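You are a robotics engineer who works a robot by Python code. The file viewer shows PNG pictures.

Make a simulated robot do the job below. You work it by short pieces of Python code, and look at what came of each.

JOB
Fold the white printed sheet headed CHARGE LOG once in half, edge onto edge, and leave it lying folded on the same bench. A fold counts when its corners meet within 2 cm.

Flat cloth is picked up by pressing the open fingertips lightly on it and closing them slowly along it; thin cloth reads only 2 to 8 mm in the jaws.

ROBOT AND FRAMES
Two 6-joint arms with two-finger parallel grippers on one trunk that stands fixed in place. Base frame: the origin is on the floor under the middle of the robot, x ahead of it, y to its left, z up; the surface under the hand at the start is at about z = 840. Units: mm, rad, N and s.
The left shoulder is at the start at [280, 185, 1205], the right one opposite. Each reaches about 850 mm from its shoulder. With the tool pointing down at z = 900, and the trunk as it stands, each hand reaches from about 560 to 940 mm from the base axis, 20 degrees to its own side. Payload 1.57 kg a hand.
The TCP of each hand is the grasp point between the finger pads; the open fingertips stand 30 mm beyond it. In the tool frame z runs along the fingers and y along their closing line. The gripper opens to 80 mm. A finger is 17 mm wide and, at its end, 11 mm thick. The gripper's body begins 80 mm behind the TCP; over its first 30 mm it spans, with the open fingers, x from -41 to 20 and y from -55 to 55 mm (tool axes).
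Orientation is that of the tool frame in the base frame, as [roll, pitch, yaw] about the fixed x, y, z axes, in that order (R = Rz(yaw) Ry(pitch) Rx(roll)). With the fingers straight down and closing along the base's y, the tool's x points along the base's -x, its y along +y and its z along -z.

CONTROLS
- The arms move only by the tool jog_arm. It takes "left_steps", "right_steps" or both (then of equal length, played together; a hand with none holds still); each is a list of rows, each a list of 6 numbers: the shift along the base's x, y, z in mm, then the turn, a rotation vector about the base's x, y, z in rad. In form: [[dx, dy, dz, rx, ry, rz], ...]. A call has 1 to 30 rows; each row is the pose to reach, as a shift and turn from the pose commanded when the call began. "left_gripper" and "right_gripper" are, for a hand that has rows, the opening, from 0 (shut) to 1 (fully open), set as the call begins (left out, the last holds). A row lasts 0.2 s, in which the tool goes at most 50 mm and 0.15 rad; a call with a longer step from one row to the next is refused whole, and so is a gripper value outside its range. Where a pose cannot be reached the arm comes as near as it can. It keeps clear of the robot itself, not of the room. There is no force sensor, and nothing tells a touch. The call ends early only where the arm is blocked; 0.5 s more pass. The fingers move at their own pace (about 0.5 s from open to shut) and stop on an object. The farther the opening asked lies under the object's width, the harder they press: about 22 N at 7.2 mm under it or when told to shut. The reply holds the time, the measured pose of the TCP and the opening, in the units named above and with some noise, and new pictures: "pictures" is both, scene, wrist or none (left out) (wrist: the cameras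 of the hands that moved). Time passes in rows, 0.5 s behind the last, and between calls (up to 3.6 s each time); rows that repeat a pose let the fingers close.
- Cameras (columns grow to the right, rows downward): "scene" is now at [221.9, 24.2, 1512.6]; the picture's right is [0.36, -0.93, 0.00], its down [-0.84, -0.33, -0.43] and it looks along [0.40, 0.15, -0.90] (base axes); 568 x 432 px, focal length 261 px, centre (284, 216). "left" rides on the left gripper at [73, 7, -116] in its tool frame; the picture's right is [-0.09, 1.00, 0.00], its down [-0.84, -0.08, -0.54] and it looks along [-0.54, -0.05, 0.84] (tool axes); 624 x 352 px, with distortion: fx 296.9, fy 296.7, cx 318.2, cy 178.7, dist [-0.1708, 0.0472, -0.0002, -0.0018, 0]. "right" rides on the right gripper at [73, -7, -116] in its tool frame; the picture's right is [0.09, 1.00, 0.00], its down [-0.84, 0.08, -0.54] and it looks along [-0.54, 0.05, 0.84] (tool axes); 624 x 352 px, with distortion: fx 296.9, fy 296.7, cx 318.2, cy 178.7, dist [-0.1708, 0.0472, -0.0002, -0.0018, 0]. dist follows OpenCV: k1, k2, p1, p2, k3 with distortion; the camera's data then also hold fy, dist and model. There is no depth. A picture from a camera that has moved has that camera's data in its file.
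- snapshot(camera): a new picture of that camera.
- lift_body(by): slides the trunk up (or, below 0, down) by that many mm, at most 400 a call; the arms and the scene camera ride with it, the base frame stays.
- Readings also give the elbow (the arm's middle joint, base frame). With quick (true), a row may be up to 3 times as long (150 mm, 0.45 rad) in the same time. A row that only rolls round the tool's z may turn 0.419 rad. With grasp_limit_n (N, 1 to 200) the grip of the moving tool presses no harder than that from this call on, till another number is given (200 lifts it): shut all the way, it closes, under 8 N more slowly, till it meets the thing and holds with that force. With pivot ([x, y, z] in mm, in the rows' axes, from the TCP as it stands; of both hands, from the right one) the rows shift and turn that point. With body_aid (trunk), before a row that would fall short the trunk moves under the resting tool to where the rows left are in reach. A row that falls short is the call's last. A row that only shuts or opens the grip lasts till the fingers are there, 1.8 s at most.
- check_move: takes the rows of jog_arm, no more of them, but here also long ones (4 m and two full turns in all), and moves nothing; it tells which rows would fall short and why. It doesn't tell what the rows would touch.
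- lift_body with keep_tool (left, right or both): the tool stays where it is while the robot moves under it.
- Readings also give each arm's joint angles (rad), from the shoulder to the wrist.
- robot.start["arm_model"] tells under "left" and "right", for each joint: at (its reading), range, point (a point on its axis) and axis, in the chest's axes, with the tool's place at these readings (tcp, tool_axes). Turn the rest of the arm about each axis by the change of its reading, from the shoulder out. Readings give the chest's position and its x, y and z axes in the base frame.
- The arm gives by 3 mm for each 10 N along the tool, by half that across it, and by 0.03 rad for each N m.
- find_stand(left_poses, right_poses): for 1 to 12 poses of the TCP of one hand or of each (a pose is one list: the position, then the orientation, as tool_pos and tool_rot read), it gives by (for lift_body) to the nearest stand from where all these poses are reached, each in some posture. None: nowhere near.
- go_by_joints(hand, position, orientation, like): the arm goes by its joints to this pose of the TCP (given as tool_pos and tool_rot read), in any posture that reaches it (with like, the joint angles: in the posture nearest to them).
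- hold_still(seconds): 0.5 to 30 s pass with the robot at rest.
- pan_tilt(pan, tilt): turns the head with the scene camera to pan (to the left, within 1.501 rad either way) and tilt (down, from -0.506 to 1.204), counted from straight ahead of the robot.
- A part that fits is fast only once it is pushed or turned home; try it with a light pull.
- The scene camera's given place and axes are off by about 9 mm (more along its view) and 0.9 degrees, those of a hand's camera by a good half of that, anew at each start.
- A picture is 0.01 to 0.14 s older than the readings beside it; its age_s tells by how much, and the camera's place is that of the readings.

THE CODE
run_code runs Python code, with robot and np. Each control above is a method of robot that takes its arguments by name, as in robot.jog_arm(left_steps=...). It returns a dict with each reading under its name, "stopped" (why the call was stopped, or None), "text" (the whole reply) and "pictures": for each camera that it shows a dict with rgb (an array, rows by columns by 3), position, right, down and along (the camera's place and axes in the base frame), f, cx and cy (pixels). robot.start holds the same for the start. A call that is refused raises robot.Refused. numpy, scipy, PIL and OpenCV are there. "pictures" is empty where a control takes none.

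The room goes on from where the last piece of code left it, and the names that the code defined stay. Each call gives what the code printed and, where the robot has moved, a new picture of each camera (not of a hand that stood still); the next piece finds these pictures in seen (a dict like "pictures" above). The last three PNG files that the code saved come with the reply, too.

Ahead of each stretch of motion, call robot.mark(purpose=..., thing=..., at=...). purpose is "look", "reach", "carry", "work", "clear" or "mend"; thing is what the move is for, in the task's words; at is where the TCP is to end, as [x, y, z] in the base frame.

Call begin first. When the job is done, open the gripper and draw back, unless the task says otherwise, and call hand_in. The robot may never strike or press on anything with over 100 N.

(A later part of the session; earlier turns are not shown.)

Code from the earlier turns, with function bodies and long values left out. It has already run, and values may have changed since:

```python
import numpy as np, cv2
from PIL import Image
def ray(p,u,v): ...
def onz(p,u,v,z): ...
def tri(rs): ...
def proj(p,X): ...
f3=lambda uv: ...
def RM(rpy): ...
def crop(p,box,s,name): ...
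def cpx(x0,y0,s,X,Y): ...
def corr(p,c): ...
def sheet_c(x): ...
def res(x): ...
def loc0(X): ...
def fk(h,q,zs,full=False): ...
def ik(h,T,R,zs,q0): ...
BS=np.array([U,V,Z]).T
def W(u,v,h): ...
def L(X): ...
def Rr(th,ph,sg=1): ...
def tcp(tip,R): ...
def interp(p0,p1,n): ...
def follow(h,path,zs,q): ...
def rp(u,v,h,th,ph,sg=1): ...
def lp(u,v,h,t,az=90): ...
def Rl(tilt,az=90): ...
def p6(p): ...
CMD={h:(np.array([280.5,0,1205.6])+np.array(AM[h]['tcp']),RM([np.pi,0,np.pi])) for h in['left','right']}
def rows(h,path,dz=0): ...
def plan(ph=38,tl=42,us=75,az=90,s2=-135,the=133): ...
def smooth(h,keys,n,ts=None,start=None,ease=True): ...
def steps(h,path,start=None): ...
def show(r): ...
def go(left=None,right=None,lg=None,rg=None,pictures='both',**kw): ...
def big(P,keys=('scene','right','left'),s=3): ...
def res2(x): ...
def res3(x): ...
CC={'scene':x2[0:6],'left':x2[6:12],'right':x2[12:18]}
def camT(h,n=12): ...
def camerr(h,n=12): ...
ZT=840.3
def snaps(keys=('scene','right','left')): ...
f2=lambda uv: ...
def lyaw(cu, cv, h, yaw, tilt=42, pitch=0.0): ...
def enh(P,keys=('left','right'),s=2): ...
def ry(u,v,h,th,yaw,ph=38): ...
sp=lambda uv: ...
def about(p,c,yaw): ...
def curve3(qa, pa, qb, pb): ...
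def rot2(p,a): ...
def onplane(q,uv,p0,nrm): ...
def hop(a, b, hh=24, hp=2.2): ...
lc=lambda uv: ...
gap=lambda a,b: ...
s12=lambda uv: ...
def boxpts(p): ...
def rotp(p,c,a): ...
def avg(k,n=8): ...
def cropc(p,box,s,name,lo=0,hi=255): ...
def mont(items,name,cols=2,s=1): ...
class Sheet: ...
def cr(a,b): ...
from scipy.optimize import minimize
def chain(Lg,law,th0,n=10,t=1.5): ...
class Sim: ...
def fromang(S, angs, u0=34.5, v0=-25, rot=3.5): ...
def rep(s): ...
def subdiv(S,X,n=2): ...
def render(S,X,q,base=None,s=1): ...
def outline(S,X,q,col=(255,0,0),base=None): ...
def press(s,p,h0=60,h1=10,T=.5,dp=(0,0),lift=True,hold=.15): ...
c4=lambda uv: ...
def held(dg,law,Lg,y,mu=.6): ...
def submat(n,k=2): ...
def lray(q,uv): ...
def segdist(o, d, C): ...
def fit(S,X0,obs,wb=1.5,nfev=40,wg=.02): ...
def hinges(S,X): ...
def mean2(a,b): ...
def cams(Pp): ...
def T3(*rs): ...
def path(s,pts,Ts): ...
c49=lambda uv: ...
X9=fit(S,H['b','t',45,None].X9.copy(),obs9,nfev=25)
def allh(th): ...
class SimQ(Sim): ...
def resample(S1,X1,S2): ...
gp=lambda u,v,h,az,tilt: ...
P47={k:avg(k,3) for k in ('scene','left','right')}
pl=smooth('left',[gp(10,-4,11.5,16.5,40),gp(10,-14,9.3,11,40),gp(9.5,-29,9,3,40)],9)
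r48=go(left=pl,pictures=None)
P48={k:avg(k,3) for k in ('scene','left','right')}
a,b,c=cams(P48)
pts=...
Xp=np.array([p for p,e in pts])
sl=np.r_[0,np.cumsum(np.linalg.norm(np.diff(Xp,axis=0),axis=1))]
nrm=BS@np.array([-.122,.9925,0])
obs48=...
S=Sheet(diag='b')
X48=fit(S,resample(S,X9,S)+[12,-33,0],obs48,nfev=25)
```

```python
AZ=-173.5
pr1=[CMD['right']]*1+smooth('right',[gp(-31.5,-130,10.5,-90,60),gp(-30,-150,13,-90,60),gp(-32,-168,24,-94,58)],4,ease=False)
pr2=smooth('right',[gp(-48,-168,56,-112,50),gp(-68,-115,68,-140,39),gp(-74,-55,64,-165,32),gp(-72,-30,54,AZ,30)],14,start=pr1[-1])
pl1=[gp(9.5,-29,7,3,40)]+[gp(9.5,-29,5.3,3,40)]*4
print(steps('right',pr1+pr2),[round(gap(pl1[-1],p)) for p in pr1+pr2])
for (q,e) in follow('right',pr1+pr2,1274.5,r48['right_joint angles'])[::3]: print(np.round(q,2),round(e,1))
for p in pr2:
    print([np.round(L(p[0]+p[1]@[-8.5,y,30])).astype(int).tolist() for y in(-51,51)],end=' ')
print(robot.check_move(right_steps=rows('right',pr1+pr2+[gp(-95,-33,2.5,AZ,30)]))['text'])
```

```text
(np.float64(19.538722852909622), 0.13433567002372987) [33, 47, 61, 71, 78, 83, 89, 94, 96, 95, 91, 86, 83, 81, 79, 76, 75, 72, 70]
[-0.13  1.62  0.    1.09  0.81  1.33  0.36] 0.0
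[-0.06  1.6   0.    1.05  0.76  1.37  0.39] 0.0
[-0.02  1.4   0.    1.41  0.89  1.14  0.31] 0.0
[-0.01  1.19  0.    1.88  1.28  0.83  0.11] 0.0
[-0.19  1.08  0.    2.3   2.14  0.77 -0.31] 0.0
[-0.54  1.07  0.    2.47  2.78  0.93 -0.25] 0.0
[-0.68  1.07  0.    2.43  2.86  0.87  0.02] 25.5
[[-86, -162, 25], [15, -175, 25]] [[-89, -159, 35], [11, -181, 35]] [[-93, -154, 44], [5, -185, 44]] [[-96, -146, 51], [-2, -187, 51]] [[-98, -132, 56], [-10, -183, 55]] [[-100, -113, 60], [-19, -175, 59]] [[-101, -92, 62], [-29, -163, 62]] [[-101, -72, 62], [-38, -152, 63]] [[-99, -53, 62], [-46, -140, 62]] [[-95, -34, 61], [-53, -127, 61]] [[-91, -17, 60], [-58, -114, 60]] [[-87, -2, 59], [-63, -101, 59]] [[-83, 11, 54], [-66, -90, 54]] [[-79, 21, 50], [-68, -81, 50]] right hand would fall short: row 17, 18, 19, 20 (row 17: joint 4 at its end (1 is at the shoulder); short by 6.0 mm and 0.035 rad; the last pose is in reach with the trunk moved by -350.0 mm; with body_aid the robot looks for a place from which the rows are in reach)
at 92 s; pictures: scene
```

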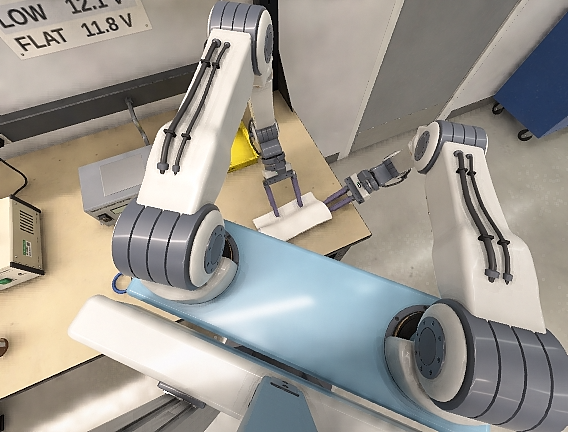

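```python
Lp=gp(9.5,-29,5.3,3,40)
for az,tl,q0 in((6.5,0,[-.5,1.2,0,2,0,.1,2.5]),(6.5,8,[-.5,1.2,0,2,0,.2,2.5]),(6.5,15,[-.5,1.2,0,2,0,.3,2.5]),(6.5,-15,[-.5,1.2,0,2.2,0,-.3,2.5]),(-173.5,0,[-.5,1.2,0,2,0,.1,-.5]),(-173.5,-10,[-.5,1.2,0,2,0,.2,-.5]),(-173.5,15,[-.5,1.2,0,2.2,0,-.4,-.5]),(-173.5,30,[-.5,1.2,0,2.2,0,-.8,-.5])):
    o=[]
    for u,h in((-72,54),(-95,3)):
        p=gp(u,-31,h,az,tl);q,e=ik('right',*p,1274.5,q0);o+=[np.round(q,2),round(e,1),round(gap(Lp,p))]
    print(az,tl,*o)
print(np.round(L(fk('right',q,1274.5,True)[2][3])),np.round(L(fk('right',q,1274.5,True)[2][5])))
print(np.round([L(x) for x in fk('left',np.array(r48['left_joint angles']),1274.5,True)[2]]))
```

```text
6.5 0 [-0.84  0.95  0.    2.12 -0.    0.07 -0.03] 0.0 48 [-0.84  1.1   0.    2.12  0.   -0.08 -0.02] 0.0 71
6.5 8 [-0.84  0.98  0.    1.98 -0.01  0.32 -0.02] 0.0 34 [-0.85  1.12  0.    1.99 -0.02  0.17 -0.  ] 0.0 46
6.5 15 [-0.84  1.03  0.    1.85 -0.01  0.52 -0.01] 0.0 17 [-0.85  1.16  0.    1.86 -0.01  0.39 -0.01] 0.0 27
6.5 -15 [-0.83  0.96  0.    2.34 -0.02 -0.42 -0.01] 0.0 77 [-0.84  1.15  0.    2.32 -0.01 -0.59 -0.02] 0.0 86
-173.5 0 [-0.85  0.96  0.    2.08 -0.16  0.1  -3.  ] 3.3 26 [-0.84  1.1   0.    2.08 -0.17 -0.04 -3.  ] 1.3 18
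-173.5 -10 [-0.87  1.    0.    1.91 -0.13  0.4  -3.  ] 10.8 11 [-0.87  1.13  0.    1.92 -0.13  0.26 -3.  ] 7.3 23
-173.5 15 [-0.8   0.95  0.    2.28 -0.2  -0.34 -3.  ] 11.5 41 [-0.8   1.13  0.    2.26 -0.19 -0.48 -3.  ] 18.0 42
-173.5 30 [-0.81  1.06  0.    2.44 -0.1  -0.86 -3.  ] 28.3 70 [-0.92  1.3   0.    2.4   0.05 -1.09 -3.  ] 27.8 75
[-99.  -8. 489.] [-221.  -28.  223.]
[[-167.  209.  334.]
 [-167.  209.  434.]
 [ -89.  156.  460.]
 [ 102.   25.  486.]
 [ 143.   -3.  399.]
 [ 169.  -21.  204.]
 [ 124.  -24.  150.]]
at 92 s; pictures: none, as the robot has not moved
```

```python
AZ=6.5
pr1=[CMD['right']]+smooth('right',[gp(-31.5,-130,10.5,-90,60),gp(-30,-150,13,-90,60),gp(-32,-168,24,-90,58)],4,ease=False)
pr2=smooth('right',[gp(-50,-168,56,-78,46),gp(-72,-120,68,-48,27),gp(-77,-62,63,-12,14),gp(-72,-30,52,AZ,9)],15,start=pr1[-1])
pl1=[gp(9.5,-29,7,3,40)]+[gp(9.5,-29,5.3,3,40)]*19
print(steps('right',pr1+pr2),[round(gap(pl1[-1],p)) for p in pr1+pr2])
for (q,e) in follow('right',pr1+pr2,1274.5,r48['right_joint angles'])[1::2]: print(np.round(q,2),round(e,1))
for p in pr2:
    print([np.round(L(p[0]+p[1]@[-8.5,y,30])).astype(int).tolist() for y in(-51,51)],end=' ')
print(robot.check_move(right_steps=rows('right',pr1+pr2+[gp(-96,-33,0,AZ,9)]))['text'])
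```

```text
(np.float64(18.020351902400567), 0.1622377242147078) [33, 44, 58, 67, 74, 73, 71, 70, 66, 61, 55, 55, 45, 31, 14, 22, 25, 29, 33, 30]
[-0.11  1.61  0.    1.08  0.79  1.35  0.37] 0.0
[-0.08  1.62  0.    1.01  0.75  1.39  0.4 ] 0.0
[-0.08  1.51  0.    1.13  0.69  1.33  0.39] 0.0
[-0.14  1.36  0.    1.3   0.58  1.21  0.36] 0.0
[-0.25  1.22  0.    1.48  0.45  1.04  0.31] 0.0
[-0.4   1.1   0.    1.66  0.33  0.84  0.26] 0.0
[-0.55  1.04  0.    1.79  0.23  0.67  0.18] 0.0
[-0.68  1.    0.    1.89  0.13  0.52  0.11] 0.0
[-0.78  0.99  0.    1.94  0.04  0.42  0.05] 0.0
[-0.84  0.99  0.    1.96 -0.01  0.34 -0.01] 0.0
[[-88, -171, 27], [14, -166, 27]] [[-93, -175, 39], [8, -164, 38]] [[-99, -178, 48], [1, -159, 48]] [[-104, -179, 54], [-6, -150, 54]] [[-107, -174, 58], [-14, -134, 59]] [[-109, -167, 62], [-22, -115, 62]] [[-109, -158, 64], [-30, -94, 64]] [[-107, -150, 64], [-38, -75, 64]] [[-103, -141, 63], [-46, -56, 64]] [[-97, -131, 62], [-53, -39, 63]] [[-90, -120, 61], [-60, -22, 62]] [[-83, -109, 61], [-66, -8, 60]] [[-76, -98, 58], [-70, 4, 57]] [[-69, -88, 54], [-73, 14, 54]] [[-64, -80, 51], [-75, 21, 51]] every row is in reach
at 92 s; pictures: scene
```

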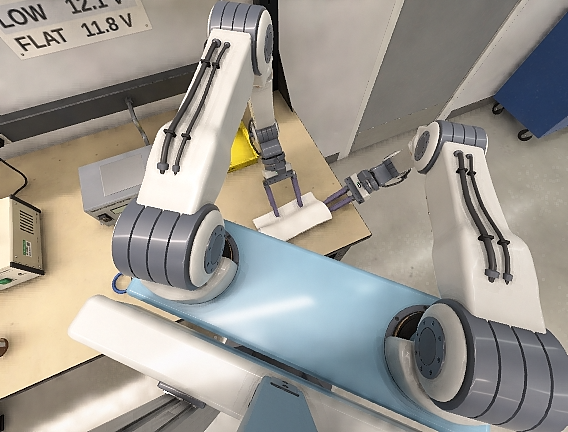

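```python
pr2=smooth('right',[gp(-52,-169,56,-76,45),gp(-82,-130,67,-42,25),gp(-86,-72,63,-8,13),gp(-73,-30,52,AZ,9)],16,start=pr1[-1])
g=[round(gap(pl1[-1],p)) for p in pr1+pr2];st=steps('right',pr1+pr2);print(st,g)
if min(g)>=24 and st[1]<.149:
    robot.mark(purpose='clear',thing='sheet: draw the fingertips out of the fold',at=[float(x) for x in pr1[-1][0]])
    r49=go(left=pl1[:5],right=pr1,pictures=None)
    P49=snaps()
    robot.mark(purpose='reach',thing='fold of the sheet, to crease it',at=[float(x) for x in pr2[-1][0]])
    r50=go(right=pr2,rg=1.0,pictures=None)
    P50={k:avg(k,3) for k in ('scene','left','right')}
    enh(P50);cropc(P50['scene'],(230,170,350,260),8,'scene.png',40,255)
```

```text
(np.float64(14.98508633756373), 0.16149422276787198) [33, 44, 58, 67, 74, 72, 71, 70, 68, 66, 64, 62, 66, 55, 39, 25, 33, 38, 37, 37, 31]
at 92 s; pictures: none, as the robot has not moved
```

```python
pr2=smooth('right',[gp(-52,-169,56,-76,45),gp(-82,-130,67,-42,25),gp(-86,-72,63,-8,13),gp(-73,-30,52,AZ,9)],18,start=pr1[-1])
g=[round(gap(pl1[-1],p)) for p in pr1+pr2];st=steps('right',pr1+pr2);print(st,g)
if min(g)>=23 and st[1]<.149:
    robot.mark(purpose='clear',thing='sheet: draw the fingertips out of the fold',at=[float(x) for x in pr1[-1][0]])
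    r49=go(left=pl1[:5],right=pr1,pictures=None)
    P49=snaps()
    robot.mark(purpose='reach',thing='fold of the sheet, to crease it',at=[float(x) for x in pr2[-1][0]])
    r50=go(right=pr2,rg=1.0,pictures=None)
    P50={k:avg(k,3) for k in ('scene','left','right')}
    enh(P50);cropc(P50['scene'],(230,170,350,260),8,'scene.png',40,255)
```

```text
(np.float64(14.408350532704384), 0.14396855868540442) [33, 44, 58, 67, 74, 73, 72, 71, 70, 67, 65, 63, 62, 66, 57, 43, 28, 28, 37, 36, 37, 36, 31]
t 93.4 stopped None chest [280.2, 0.6, 1274.1]
left tip [  3.09 -29.3    5.33] err [-0.28 -0.06 -0.08] rot err mrad [ 3.19  6.05 -0.26] open 69.5 q [0.152, 1.318, 0.0, 1.663, 0.559, 0.838, 0.134]
right tip [ -30.39 -162.97   23.97] err [ 1.65 -1.01 -0.1 ] rot err mrad [ 2.71 -1.89  2.62] open 17.4 q [-0.066, 1.587, 0.0, 1.035, 0.733, 1.379, 0.401]
t 97.5 stopped None chest [280.2, 0.7, 1274.1]
left tip [  3.02 -29.23   5.33] err [-0.35  0.01 -0.08] rot err mrad [ 3.19  6.05 -0.26] open 69.5 q [0.152, 1.318, 0.0, 1.663, 0.559, 0.838, 0.134]
right tip [-80.   -28.85  50.58] err [-0.99  1.92 -1.43] rot err mrad [-3.74  1.52 -4.82] open 79.5 q [-0.848, 0.997, 0.0, 1.962, -0.017, 0.344, 0.002]
at 98 s; pictures: scene, right, left.png, right.png, scene.png
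```

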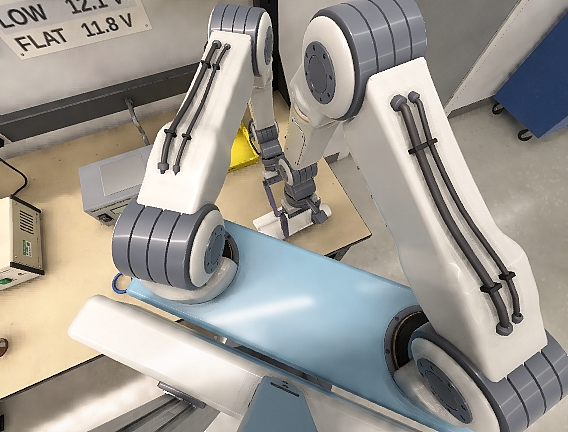

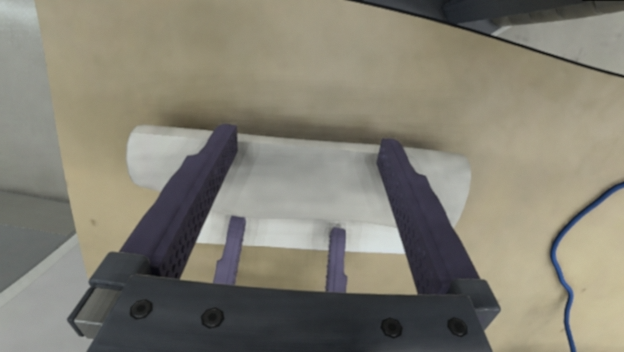

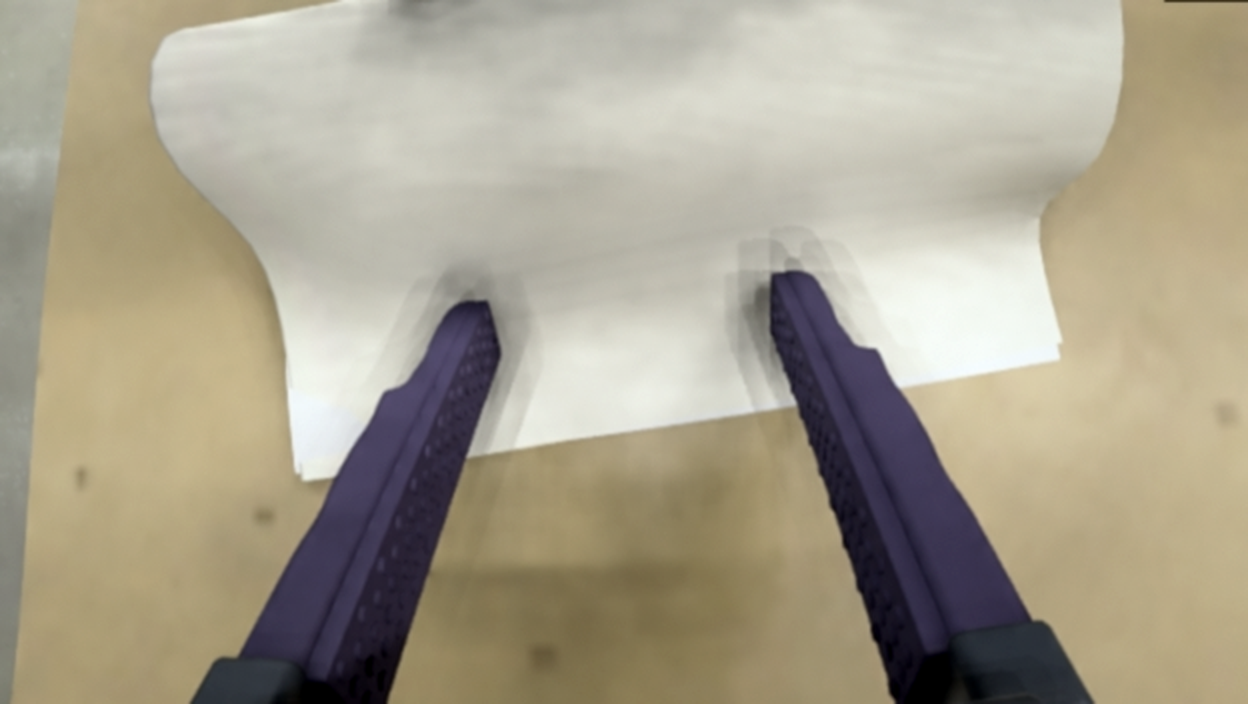

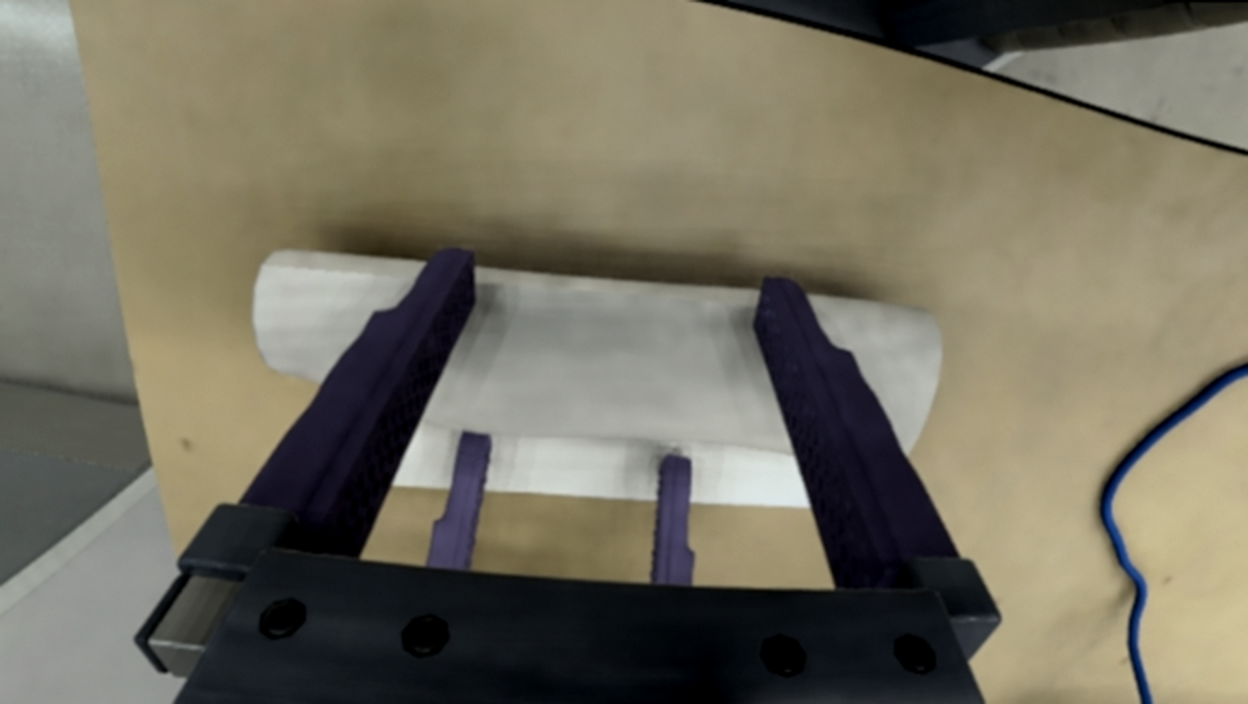

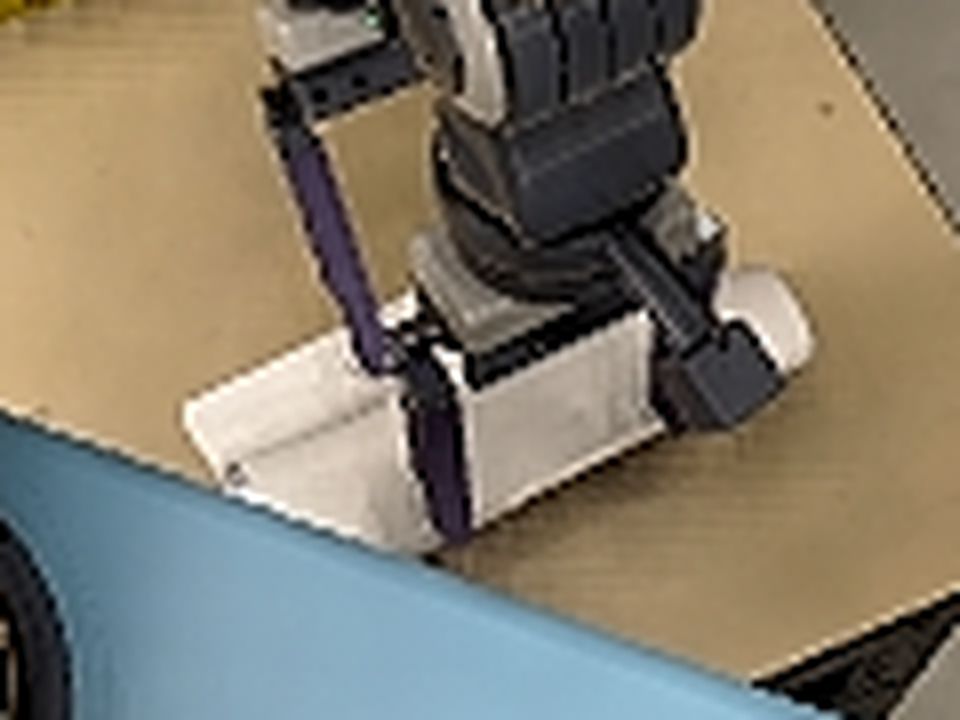

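```python
a,b,c=cams(P50);print(L(b['position']))
obs50=[(a,f2,1,dict(C=[(303,480)],B=[(295,473)],D=[(1061,344)],A=[(1059,358)],farT=[(470,457),(600,434),(790,405)],farB=[(960,376)],
   rightT=[(287,370),(270,285),(245,235),(185,180),(155,125),(151,75),(165,38)],leftT=[(1045,270),(1040,218),(1065,188),(1100,155),(1120,90),(1122,5)],fold=[(200,25),(270,13),(335,2)])),
  (b,f2,1,dict(rightT=[(272,253),(255,285),(253,320),(268,365)],leftT=[(930,313),(942,350),(932,405),(910,452)],fold=[(300,252),(400,258),(600,277),(720,286),(880,303)],farT=[(400,486),(560,493),(800,506)]))]
S=Sheet(diag='b');X50=fit(S,X48.copy(),obs50,nfev=20)
A_=subdiv(S,X50,1)
for j in(0,4,8,12,16): print(j,np.round(A_[6:19,j]).astype(int).tolist())
mont([('L',outline(S,X50,a)),('R',outline(S,X50,b))],'m1.png')
Image.fromarray(P49['right']['rgb']).resize((1248,704),Image.LANCZOS).save('m2.png')
```

```text
[-128.25  -37.08  211.74]
cost 73.6 img rms 0.99
0 [[-63, 77, 2], [-75, 76, 8], [-84, 75, 17], [-88, 75, 29], [-85, 75, 41], [-76, 76, 47], [-62, 78, 50], [-48, 79, 51], [-37, 80, 47], [-30, 81, 38], [-24, 82, 25], [-19, 83, 12], [-10, 84, 3]]
4 [[-57, 23, 3], [-69, 22, 9], [-78, 21, 18], [-82, 21, 30], [-80, 22, 42], [-70, 23, 50], [-58, 24, 54], [-44, 25, 52], [-33, 26, 46], [-26, 27, 36], [-20, 28, 23], [-13, 29, 12], [-3, 31, 4]]
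8 [[-51, -30, 4], [-63, -32, 10], [-73, -32, 19], [-76, -32, 31], [-74, -32, 43], [-65, -31, 51], [-53, -30, 55], [-40, -29, 52], [-29, -27, 45], [-21, -26, 34], [-14, -25, 22], [-5, -24, 12], [6, -22, 4]]
12 [[-45, -84, 6], [-57, -85, 12], [-67, -86, 20], [-71, -86, 32], [-69, -86, 44], [-60, -85, 51], [-48, -84, 54], [-35, -82, 50], [-24, -81, 43], [-14, -80, 33], [-5, -78, 22], [3, -77, 12], [13, -75, 3]]
16 [[-38, -137, 9], [-51, -139, 14], [-61, -140, 22], [-66, -140, 34], [-65, -139, 45], [-56, -138, 51], [-43, -137, 52], [-33, -136, 45], [-24, -134, 35], [-16, -132, 23], [-7, -130, 14], [5, -129, 8], [18, -128, 5]]
at 98 s; pictures: m1.png, m2.png
```

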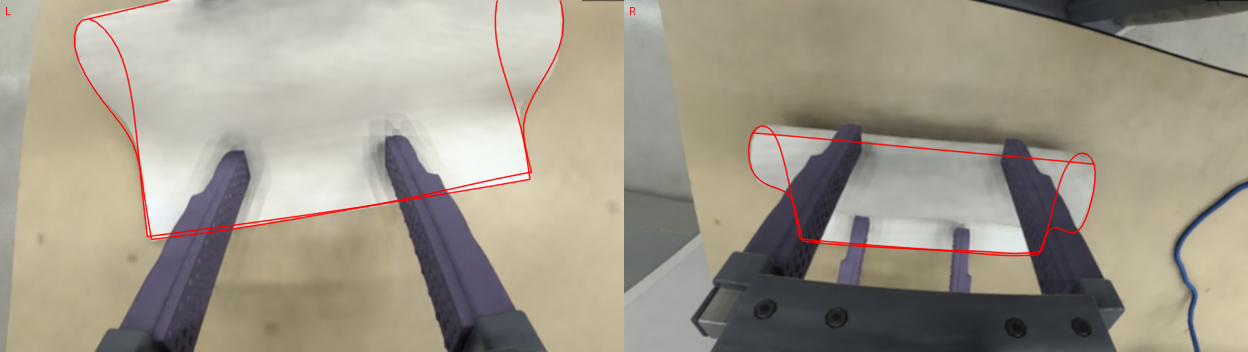

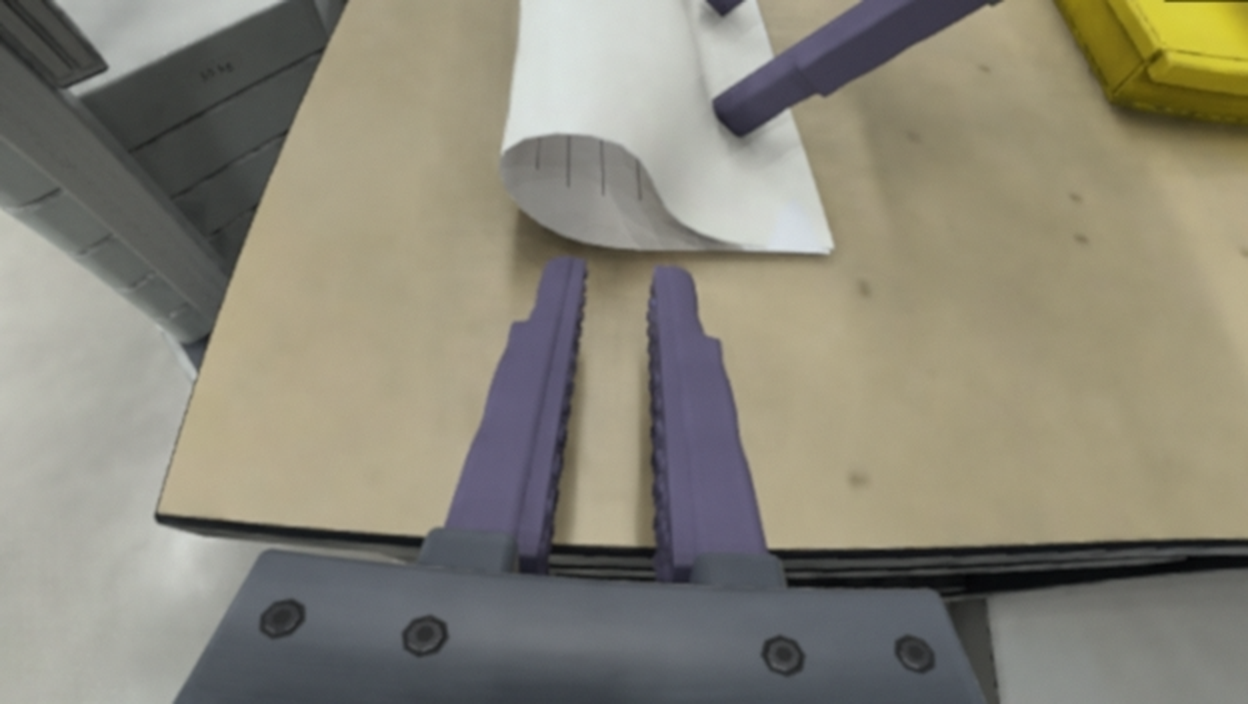

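```python
b49=corr(P49['right'],CC['right'])
nrm=BS@np.array([-.122,.9925,0])
prof=np.array([L(onplane(b49,f2(x),W(43,-126,1),nrm)) for x in[(830,253),(740,251),(660,250),(610,247),(570,238),(535,220),(512,197),(502,170),(505,150),(525,138),(555,133),(590,136),(620,145),(640,162),(652,185),(668,213),(695,233),(725,243),(770,247),(833,248)]])
dd=(prof[:,:2]-[43,-126])@np.array([-.9925,-.122]);print(np.round(np.c_[dd,prof[:,2]]).tolist(),np.linalg.norm(np.diff(prof,axis=0),axis=1).sum())
def racket(Lg,n=40,ncl=3,set_=0):
    D=279.4/n;k=Lg**3/D
    s=(np.arange(n)+.5)/n;a0=np.interp(s,[0,.3,.42,.52,.62,.75,.9,1],[0,0,1,2.2,3.6,4.1,3.2,np.pi])
    def pos(a): return np.r_[0,np.cumsum(np.cos(a))]*D,np.r_[0,np.cumsum(np.sin(a))]*D
    def E(a):
        x,z=pos(a);return (k*.5*(np.diff(a)**2).sum()+z.sum()*D)/k
    r=minimize(E,a0,constraints=[{'type':'ineq','fun':lambda a:pos(a)[1]/10},{'type':'eq','fun':lambda a:np.r_[(pos(a)[0][n-ncl]-pos(a)[0][ncl])/10,pos(a)[1][n-ncl]/10]}],method='SLSQP',options=dict(maxiter=400))
    return pos(r.x)
im=np.full((400,700,3),255,np.uint8)
for Lg,col in((35,(0,160,0)),(50,(0,0,255)),(70,(200,120,0)),(200,(160,0,160))):
    x,z=racket(Lg);print(Lg,round(x.max()),round(z.max()));cv2.polylines(im,[np.int32(np.c_[650-x*4.5,380-z*4.5])],False,col,1,cv2.LINE_AA)
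for x,z in zip(dd,prof[:,2]): cv2.circle(im,(int(650-x*4.5),int(380-z*4.5)),3,(255,0,0),-1)
Image.fromarray(im).save('m1.png');cropc(P49['right'],(235,40,430,140),6,'m2.png',40,235)
```

```text
[[0.0, 0.0], [34.0, 1.0], [63.0, 2.0], [80.0, 4.0], [93.0, 9.0], [103.0, 19.0], [109.0, 30.0], [111.0, 41.0], [110.0, 49.0], [104.0, 53.0], [96.0, 55.0], [87.0, 54.0], [79.0, 51.0], [73.0, 44.0], [69.0, 35.0], [62.0, 22.0], [52.0, 12.0], [41.0, 6.0], [24.0, 4.0], [0.0, 4.0]] 273.9994098697974
35 127 32
50 123 41
70 120 46
200 118 50
at 98 s; pictures: m1.png, m2.png
```

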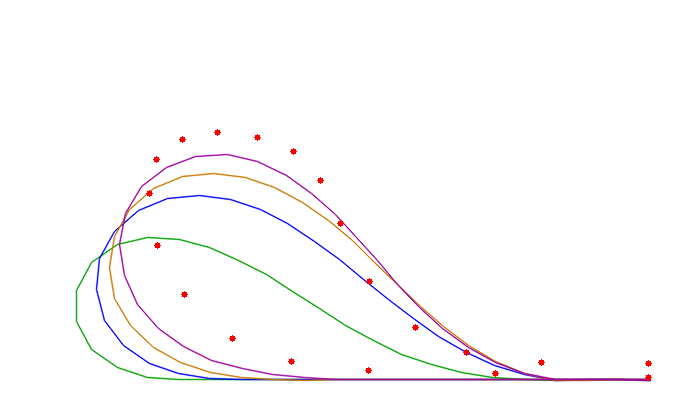

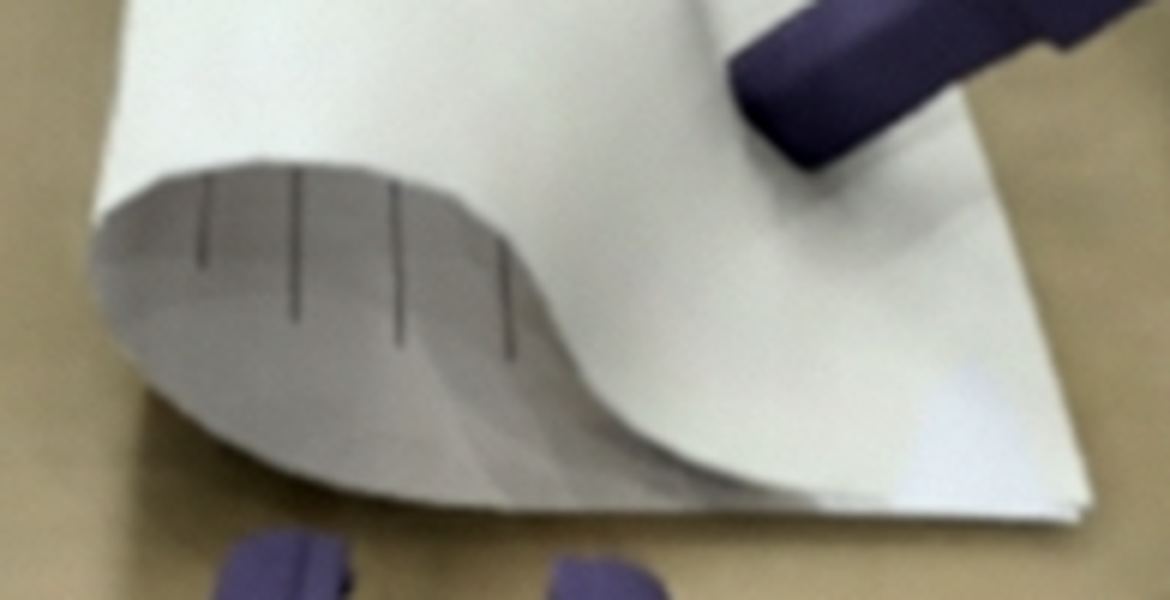

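```python
vv=lambda u:-31+(u+72)*.114
key=[(-68,59,7),(-61,60,6),(-60,53,6),(-67,42,7),(-76,30,8),(-84,18,9),(-90,9,9),(-94,3,9)]
pr=smooth('right',[gp(u,vv(u),h,AZ,t) for u,h,t in key],13)
pl=[gp(9.5,-29,4.4,3,40)]*len(pr)
print(steps('right',pr),[round(gap(pl[-1],p)) for p in pr])
robot.mark(purpose='work',thing='fold of the sheet: press the crease',at=[float(x) for x in pr[-1][0]])
r51=go(left=pl,right=pr,pictures=None)
P51={k:avg(k,3) for k in ('scene','left','right')}
enh(P51);cropc(P51['scene'],(230,170,350,260),8,'scene.png',40,255)
```

```text
(np.float64(9.459473421373907), 0.015322396246583474) [33, 32, 30, 25, 27, 27, 29, 32, 36, 37, 38, 40, 43]
t 100.6 stopped None chest [280.1, 0.7, 1274.2]
left tip [  2.44 -29.36   5.31] err [-0.84 -0.08  0.72] rot err mrad [1.45 9.96 0.03] open 69.6 q [0.152, 1.318, 0.0, 1.663, 0.559, 0.84, 0.134]
right tip [-100.32  -33.94    2.16] err [-0.41  0.18 -0.83] rot err mrad [ 1.8  -1.89 -2.63] open 80.0 q [-0.838, 1.126, 0.0, 1.969, -0.012, 0.201, -0.016]
at 101 s; pictures: scene, right, left.png, right.png, scene.png
```

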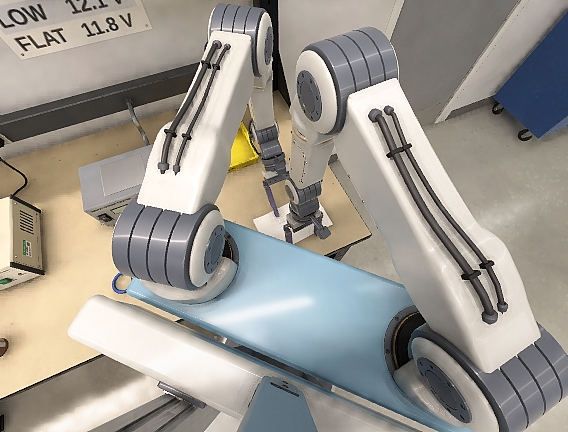

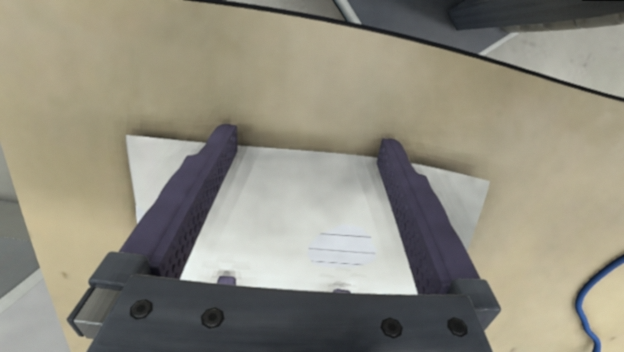

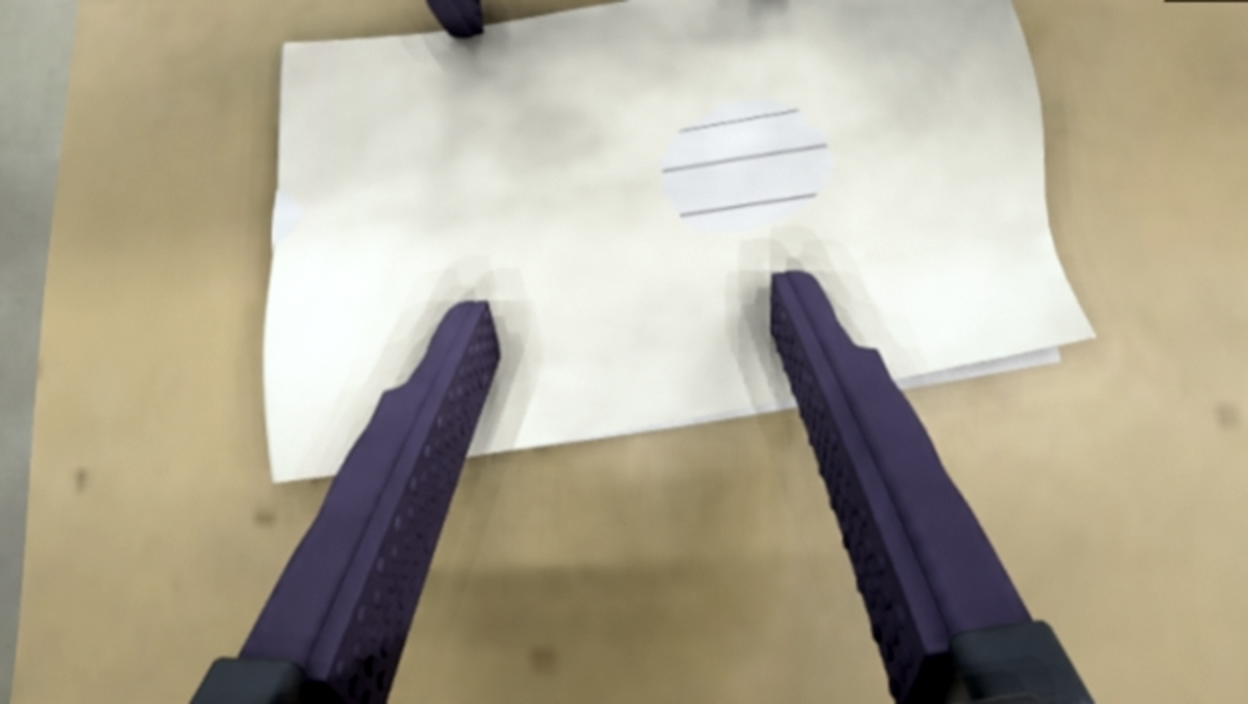

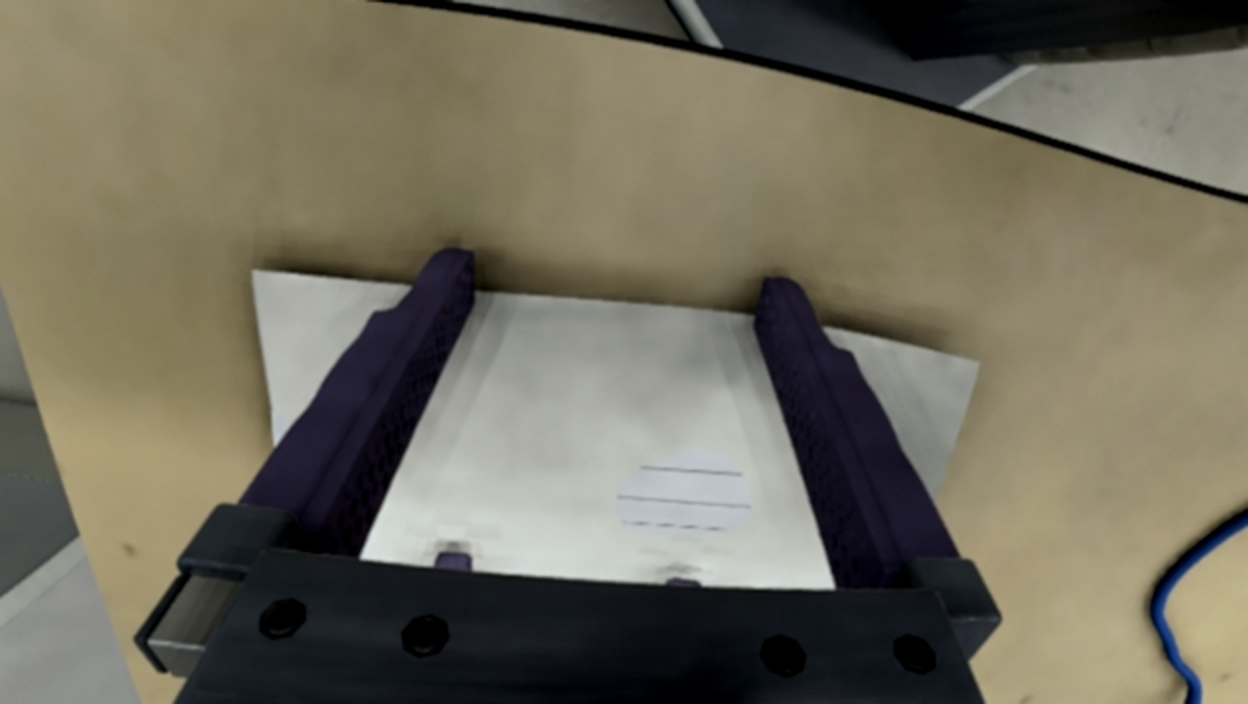

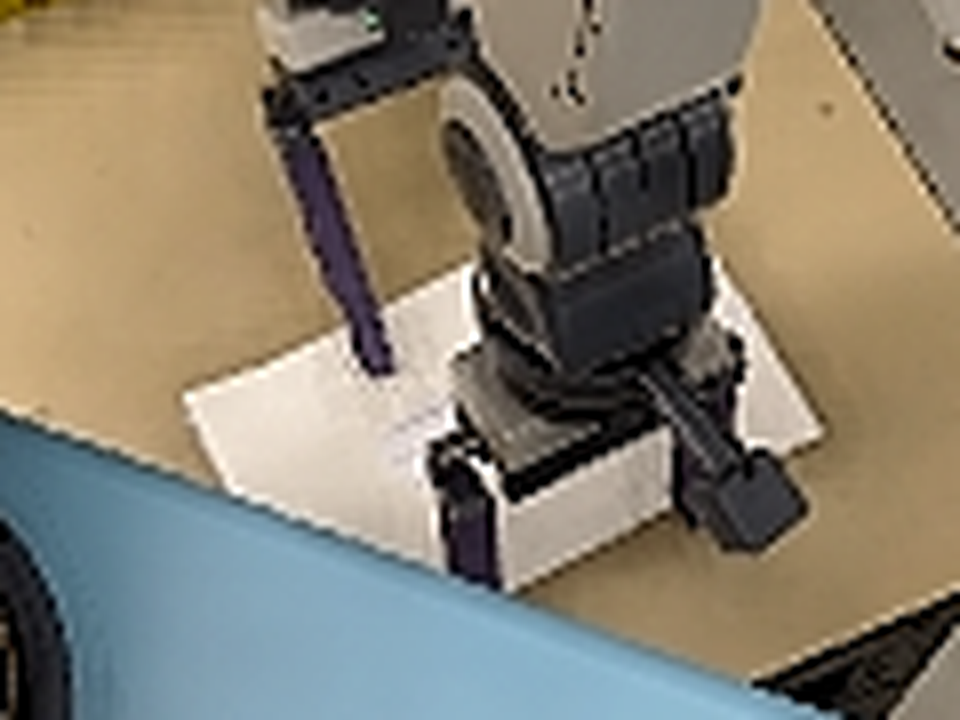

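```python
a,b,c=cams(P51)
print('fold R end',T3((a,f2((284,42))),(b,f2((252,269)))))
print('fold L end',[np.round(L(onz(b,*f2((980,361)),ZT+h))) for h in(1,10,20)])
for x in((330,276),(400,283),(480,291),(600,299),(750,313),(830,326),(900,343)): print(x,np.round(L(onz(b,*f2(x),ZT+3))))
for p,e in curve3(a,[f2(x) for x in[(330,41),(400,35),(490,26),(560,13),(620,3)]],b,[f2(x) for x in[(252,269),(400,283),(480,291),(600,299),(750,313)]]): print(np.round(p),e)
print('D',T3((a,f2((1096,336))),(c,sp((183,398)))),'A',np.round(L(onz(a,*f2((1059,361)),ZT+1))))
print('C',[np.round(L(onz(a,*f2((273,482)),ZT+h))) for h in(1,10,15)])
T=np.array(r51['right_tool_pos']);R=RM(r51['right_tool_rot'])
print([np.round(L(T+R@[x,y,30]),1) for x in(-8.5,8.5) for y in(-45,45)])
```

```text
fold R end (array([ -88. , -136.5,   10.2]), [0.0, 0.0])
fold L end [array([-99.,  84.,   1.]), array([-102.,   77.,   10.]), array([-105.,   69.,   20.])]
(330, 276) [ -87. -117.    3.]
(400, 283) [-89. -96.   3.]
(480, 291) [-91. -73.   3.]
(600, 299) [-95. -39.   3.]
(750, 313) [-99.   4.   3.]
(830, 326) [-100.   29.    3.]
(900, 343) [-100.   53.    3.]
[ -88. -122.    7.] 0.1
[ -89. -100.    4.] 0.2
[-90. -72.   1.] 0.1
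[-93. -50.   1.] 0.1
[-95. -31.   1.] 0.2
D (array([14.7, 86.8, 15.7]), [0.4, 0.4]) A [19. 86.  1.]
C [array([  47., -135.,    1.]), array([  46., -128.,   10.]), array([  46., -124.,   15.])]
[array([-87. , -77.7,   0.8]), array([-96.9,  11.7,   0.9]), array([-103.7,  -79.6,    3.4]), array([-113.6,    9.8,    3.5])]
at 101 s; pictures: none, as the robot has not moved
```

```python
pr=[gp(-94,vv(-94),h,AZ,9) for h in(1.0,-.8,-1.6)]
robot.mark(purpose='work',thing='fold of the sheet: press the crease',at=[float(x) for x in pr[-1][0]])
r52=go(right=pr,pictures=None)
P52a=snaps()
r=robot.hold_still(seconds=15.0);show(r)
P52={k:avg(k,3) for k in ('scene','left','right')}
enh(P52)
mont([('before hold',P52a['left']['rgb']),('after',P52['left']['rgb']),('before hold',P52a['right']['rgb']),('after',P52['right']['rgb'])],'m1.png')
```

```text
t 101.7 stopped None chest [278.9, -0.7, 1276.0]
left tip [  2.36 -29.29   5.41] err [-0.92 -0.01  0.82] rot err mrad [1.45 9.96 0.03] open 69.6 q [0.152, 1.318, 0.0, 1.663, 0.559, 0.84, 0.134]
right tip [-100.14  -33.87    1.76] err [-0.2   0.26  3.37] rot err mrad [ 1.68 -0.9  -2.63] open 80.0 q [-0.838, 1.127, 0.0, 1.965, -0.012, 0.202, -0.016]
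t 116.7 stopped None chest [278.9, -0.7, 1275.8]
left tip [  2.43 -29.22   5.41] err [-0.85  0.06  0.82] rot err mrad [1.45 9.96 0.03] open 69.6 q [0.152, 1.318, 0.0, 1.663, 0.559, 0.84, 0.134]
right tip [-100.14  -33.87    1.76] err [-0.2   0.26  3.37] rot err mrad [ 1.68 -0.9  -2.63] open 80.1 q [-0.838, 1.127, 0.0, 1.965, -0.01, 0.204, -0.016]
at 117 s; pictures: scene, left.png, right.png, m1.png
```

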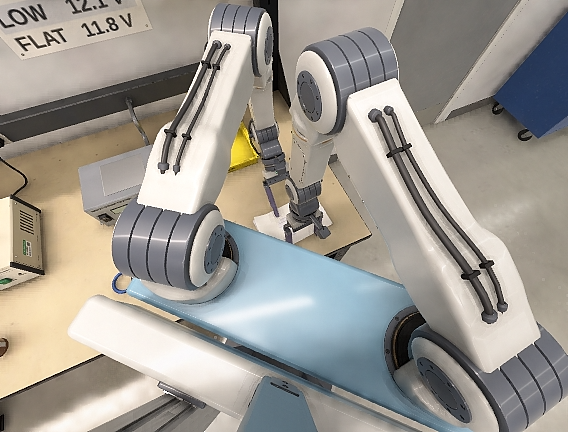

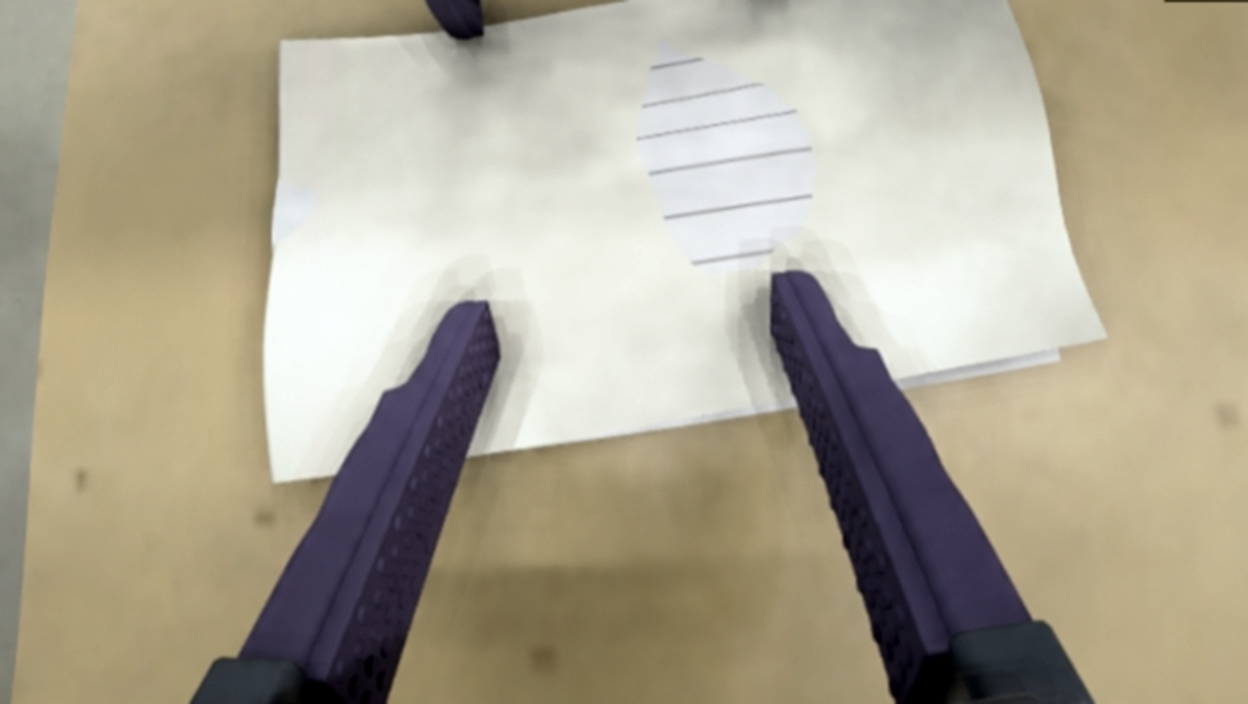

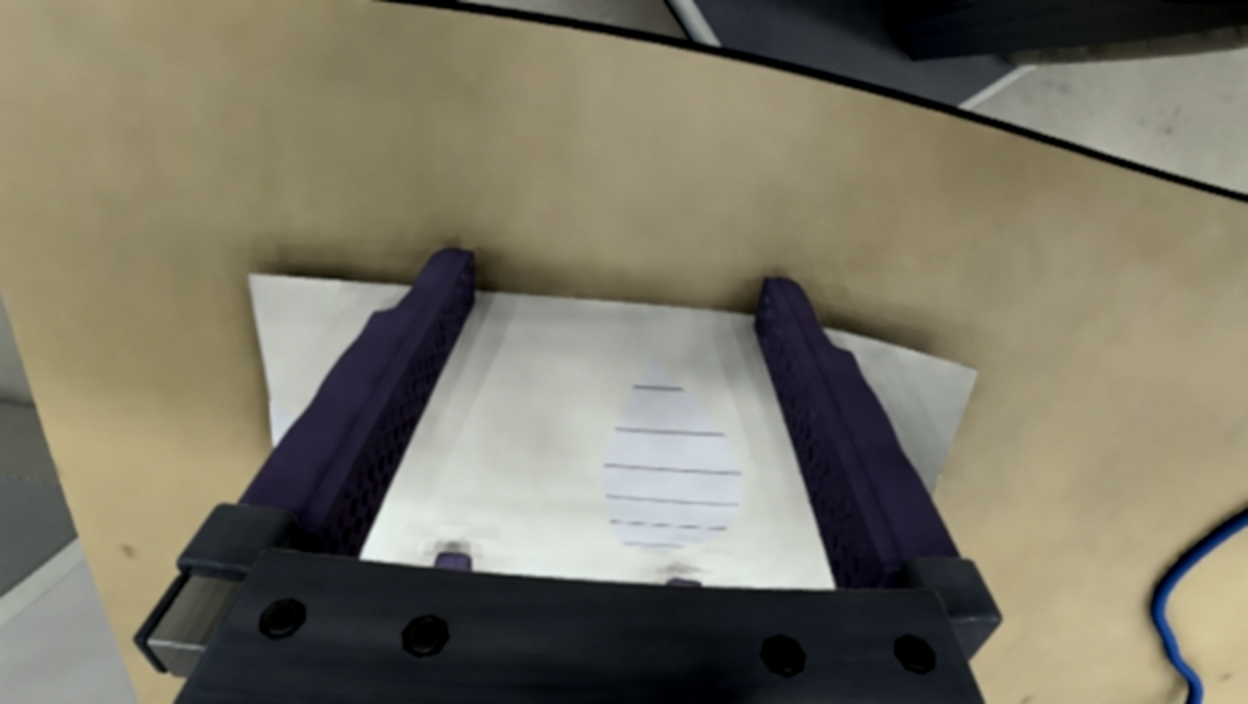

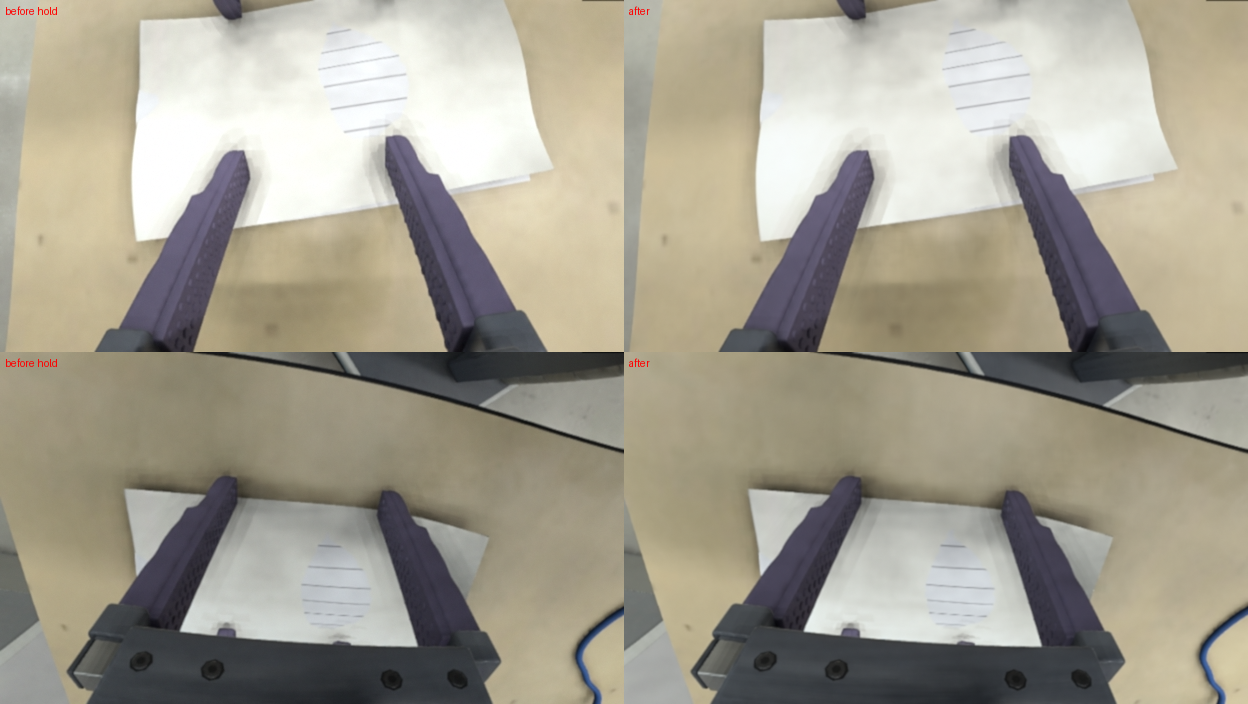

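```python
pr=[gp(-94,vv(-94),h,AZ,9) for h in(1.5,4,8,13,17)]
robot.mark(purpose='clear',thing='fold of the sheet: ease off the crease',at=[float(x) for x in pr[-1][0]])
r53=go(right=pr,pictures=None)
P53={k:avg(k,3) for k in ('scene','left','right')}
enh(P53);cropc(P53['scene'],(230,170,350,260),8,'scene.png',40,255)
```

```text
t 118.0 stopped None chest [279.3, -0.6, 1275.7]
left tip [  2.58 -29.27   5.31] err [-0.71  0.07  0.72] rot err mrad [-0.07  9.88  1.32] open 69.6 q [0.152, 1.318, 0.0, 1.665, 0.559, 0.838, 0.133]
right tip [-101.52  -34.76   16.16] err [-1.59 -0.64 -0.83] rot err mrad [ 1.68 -0.9  -2.63] open 79.7 q [-0.834, 1.084, 0.0, 1.995, -0.01, 0.218, -0.021]
at 118 s; pictures: scene, right, left.png, right.png, scene.png
```

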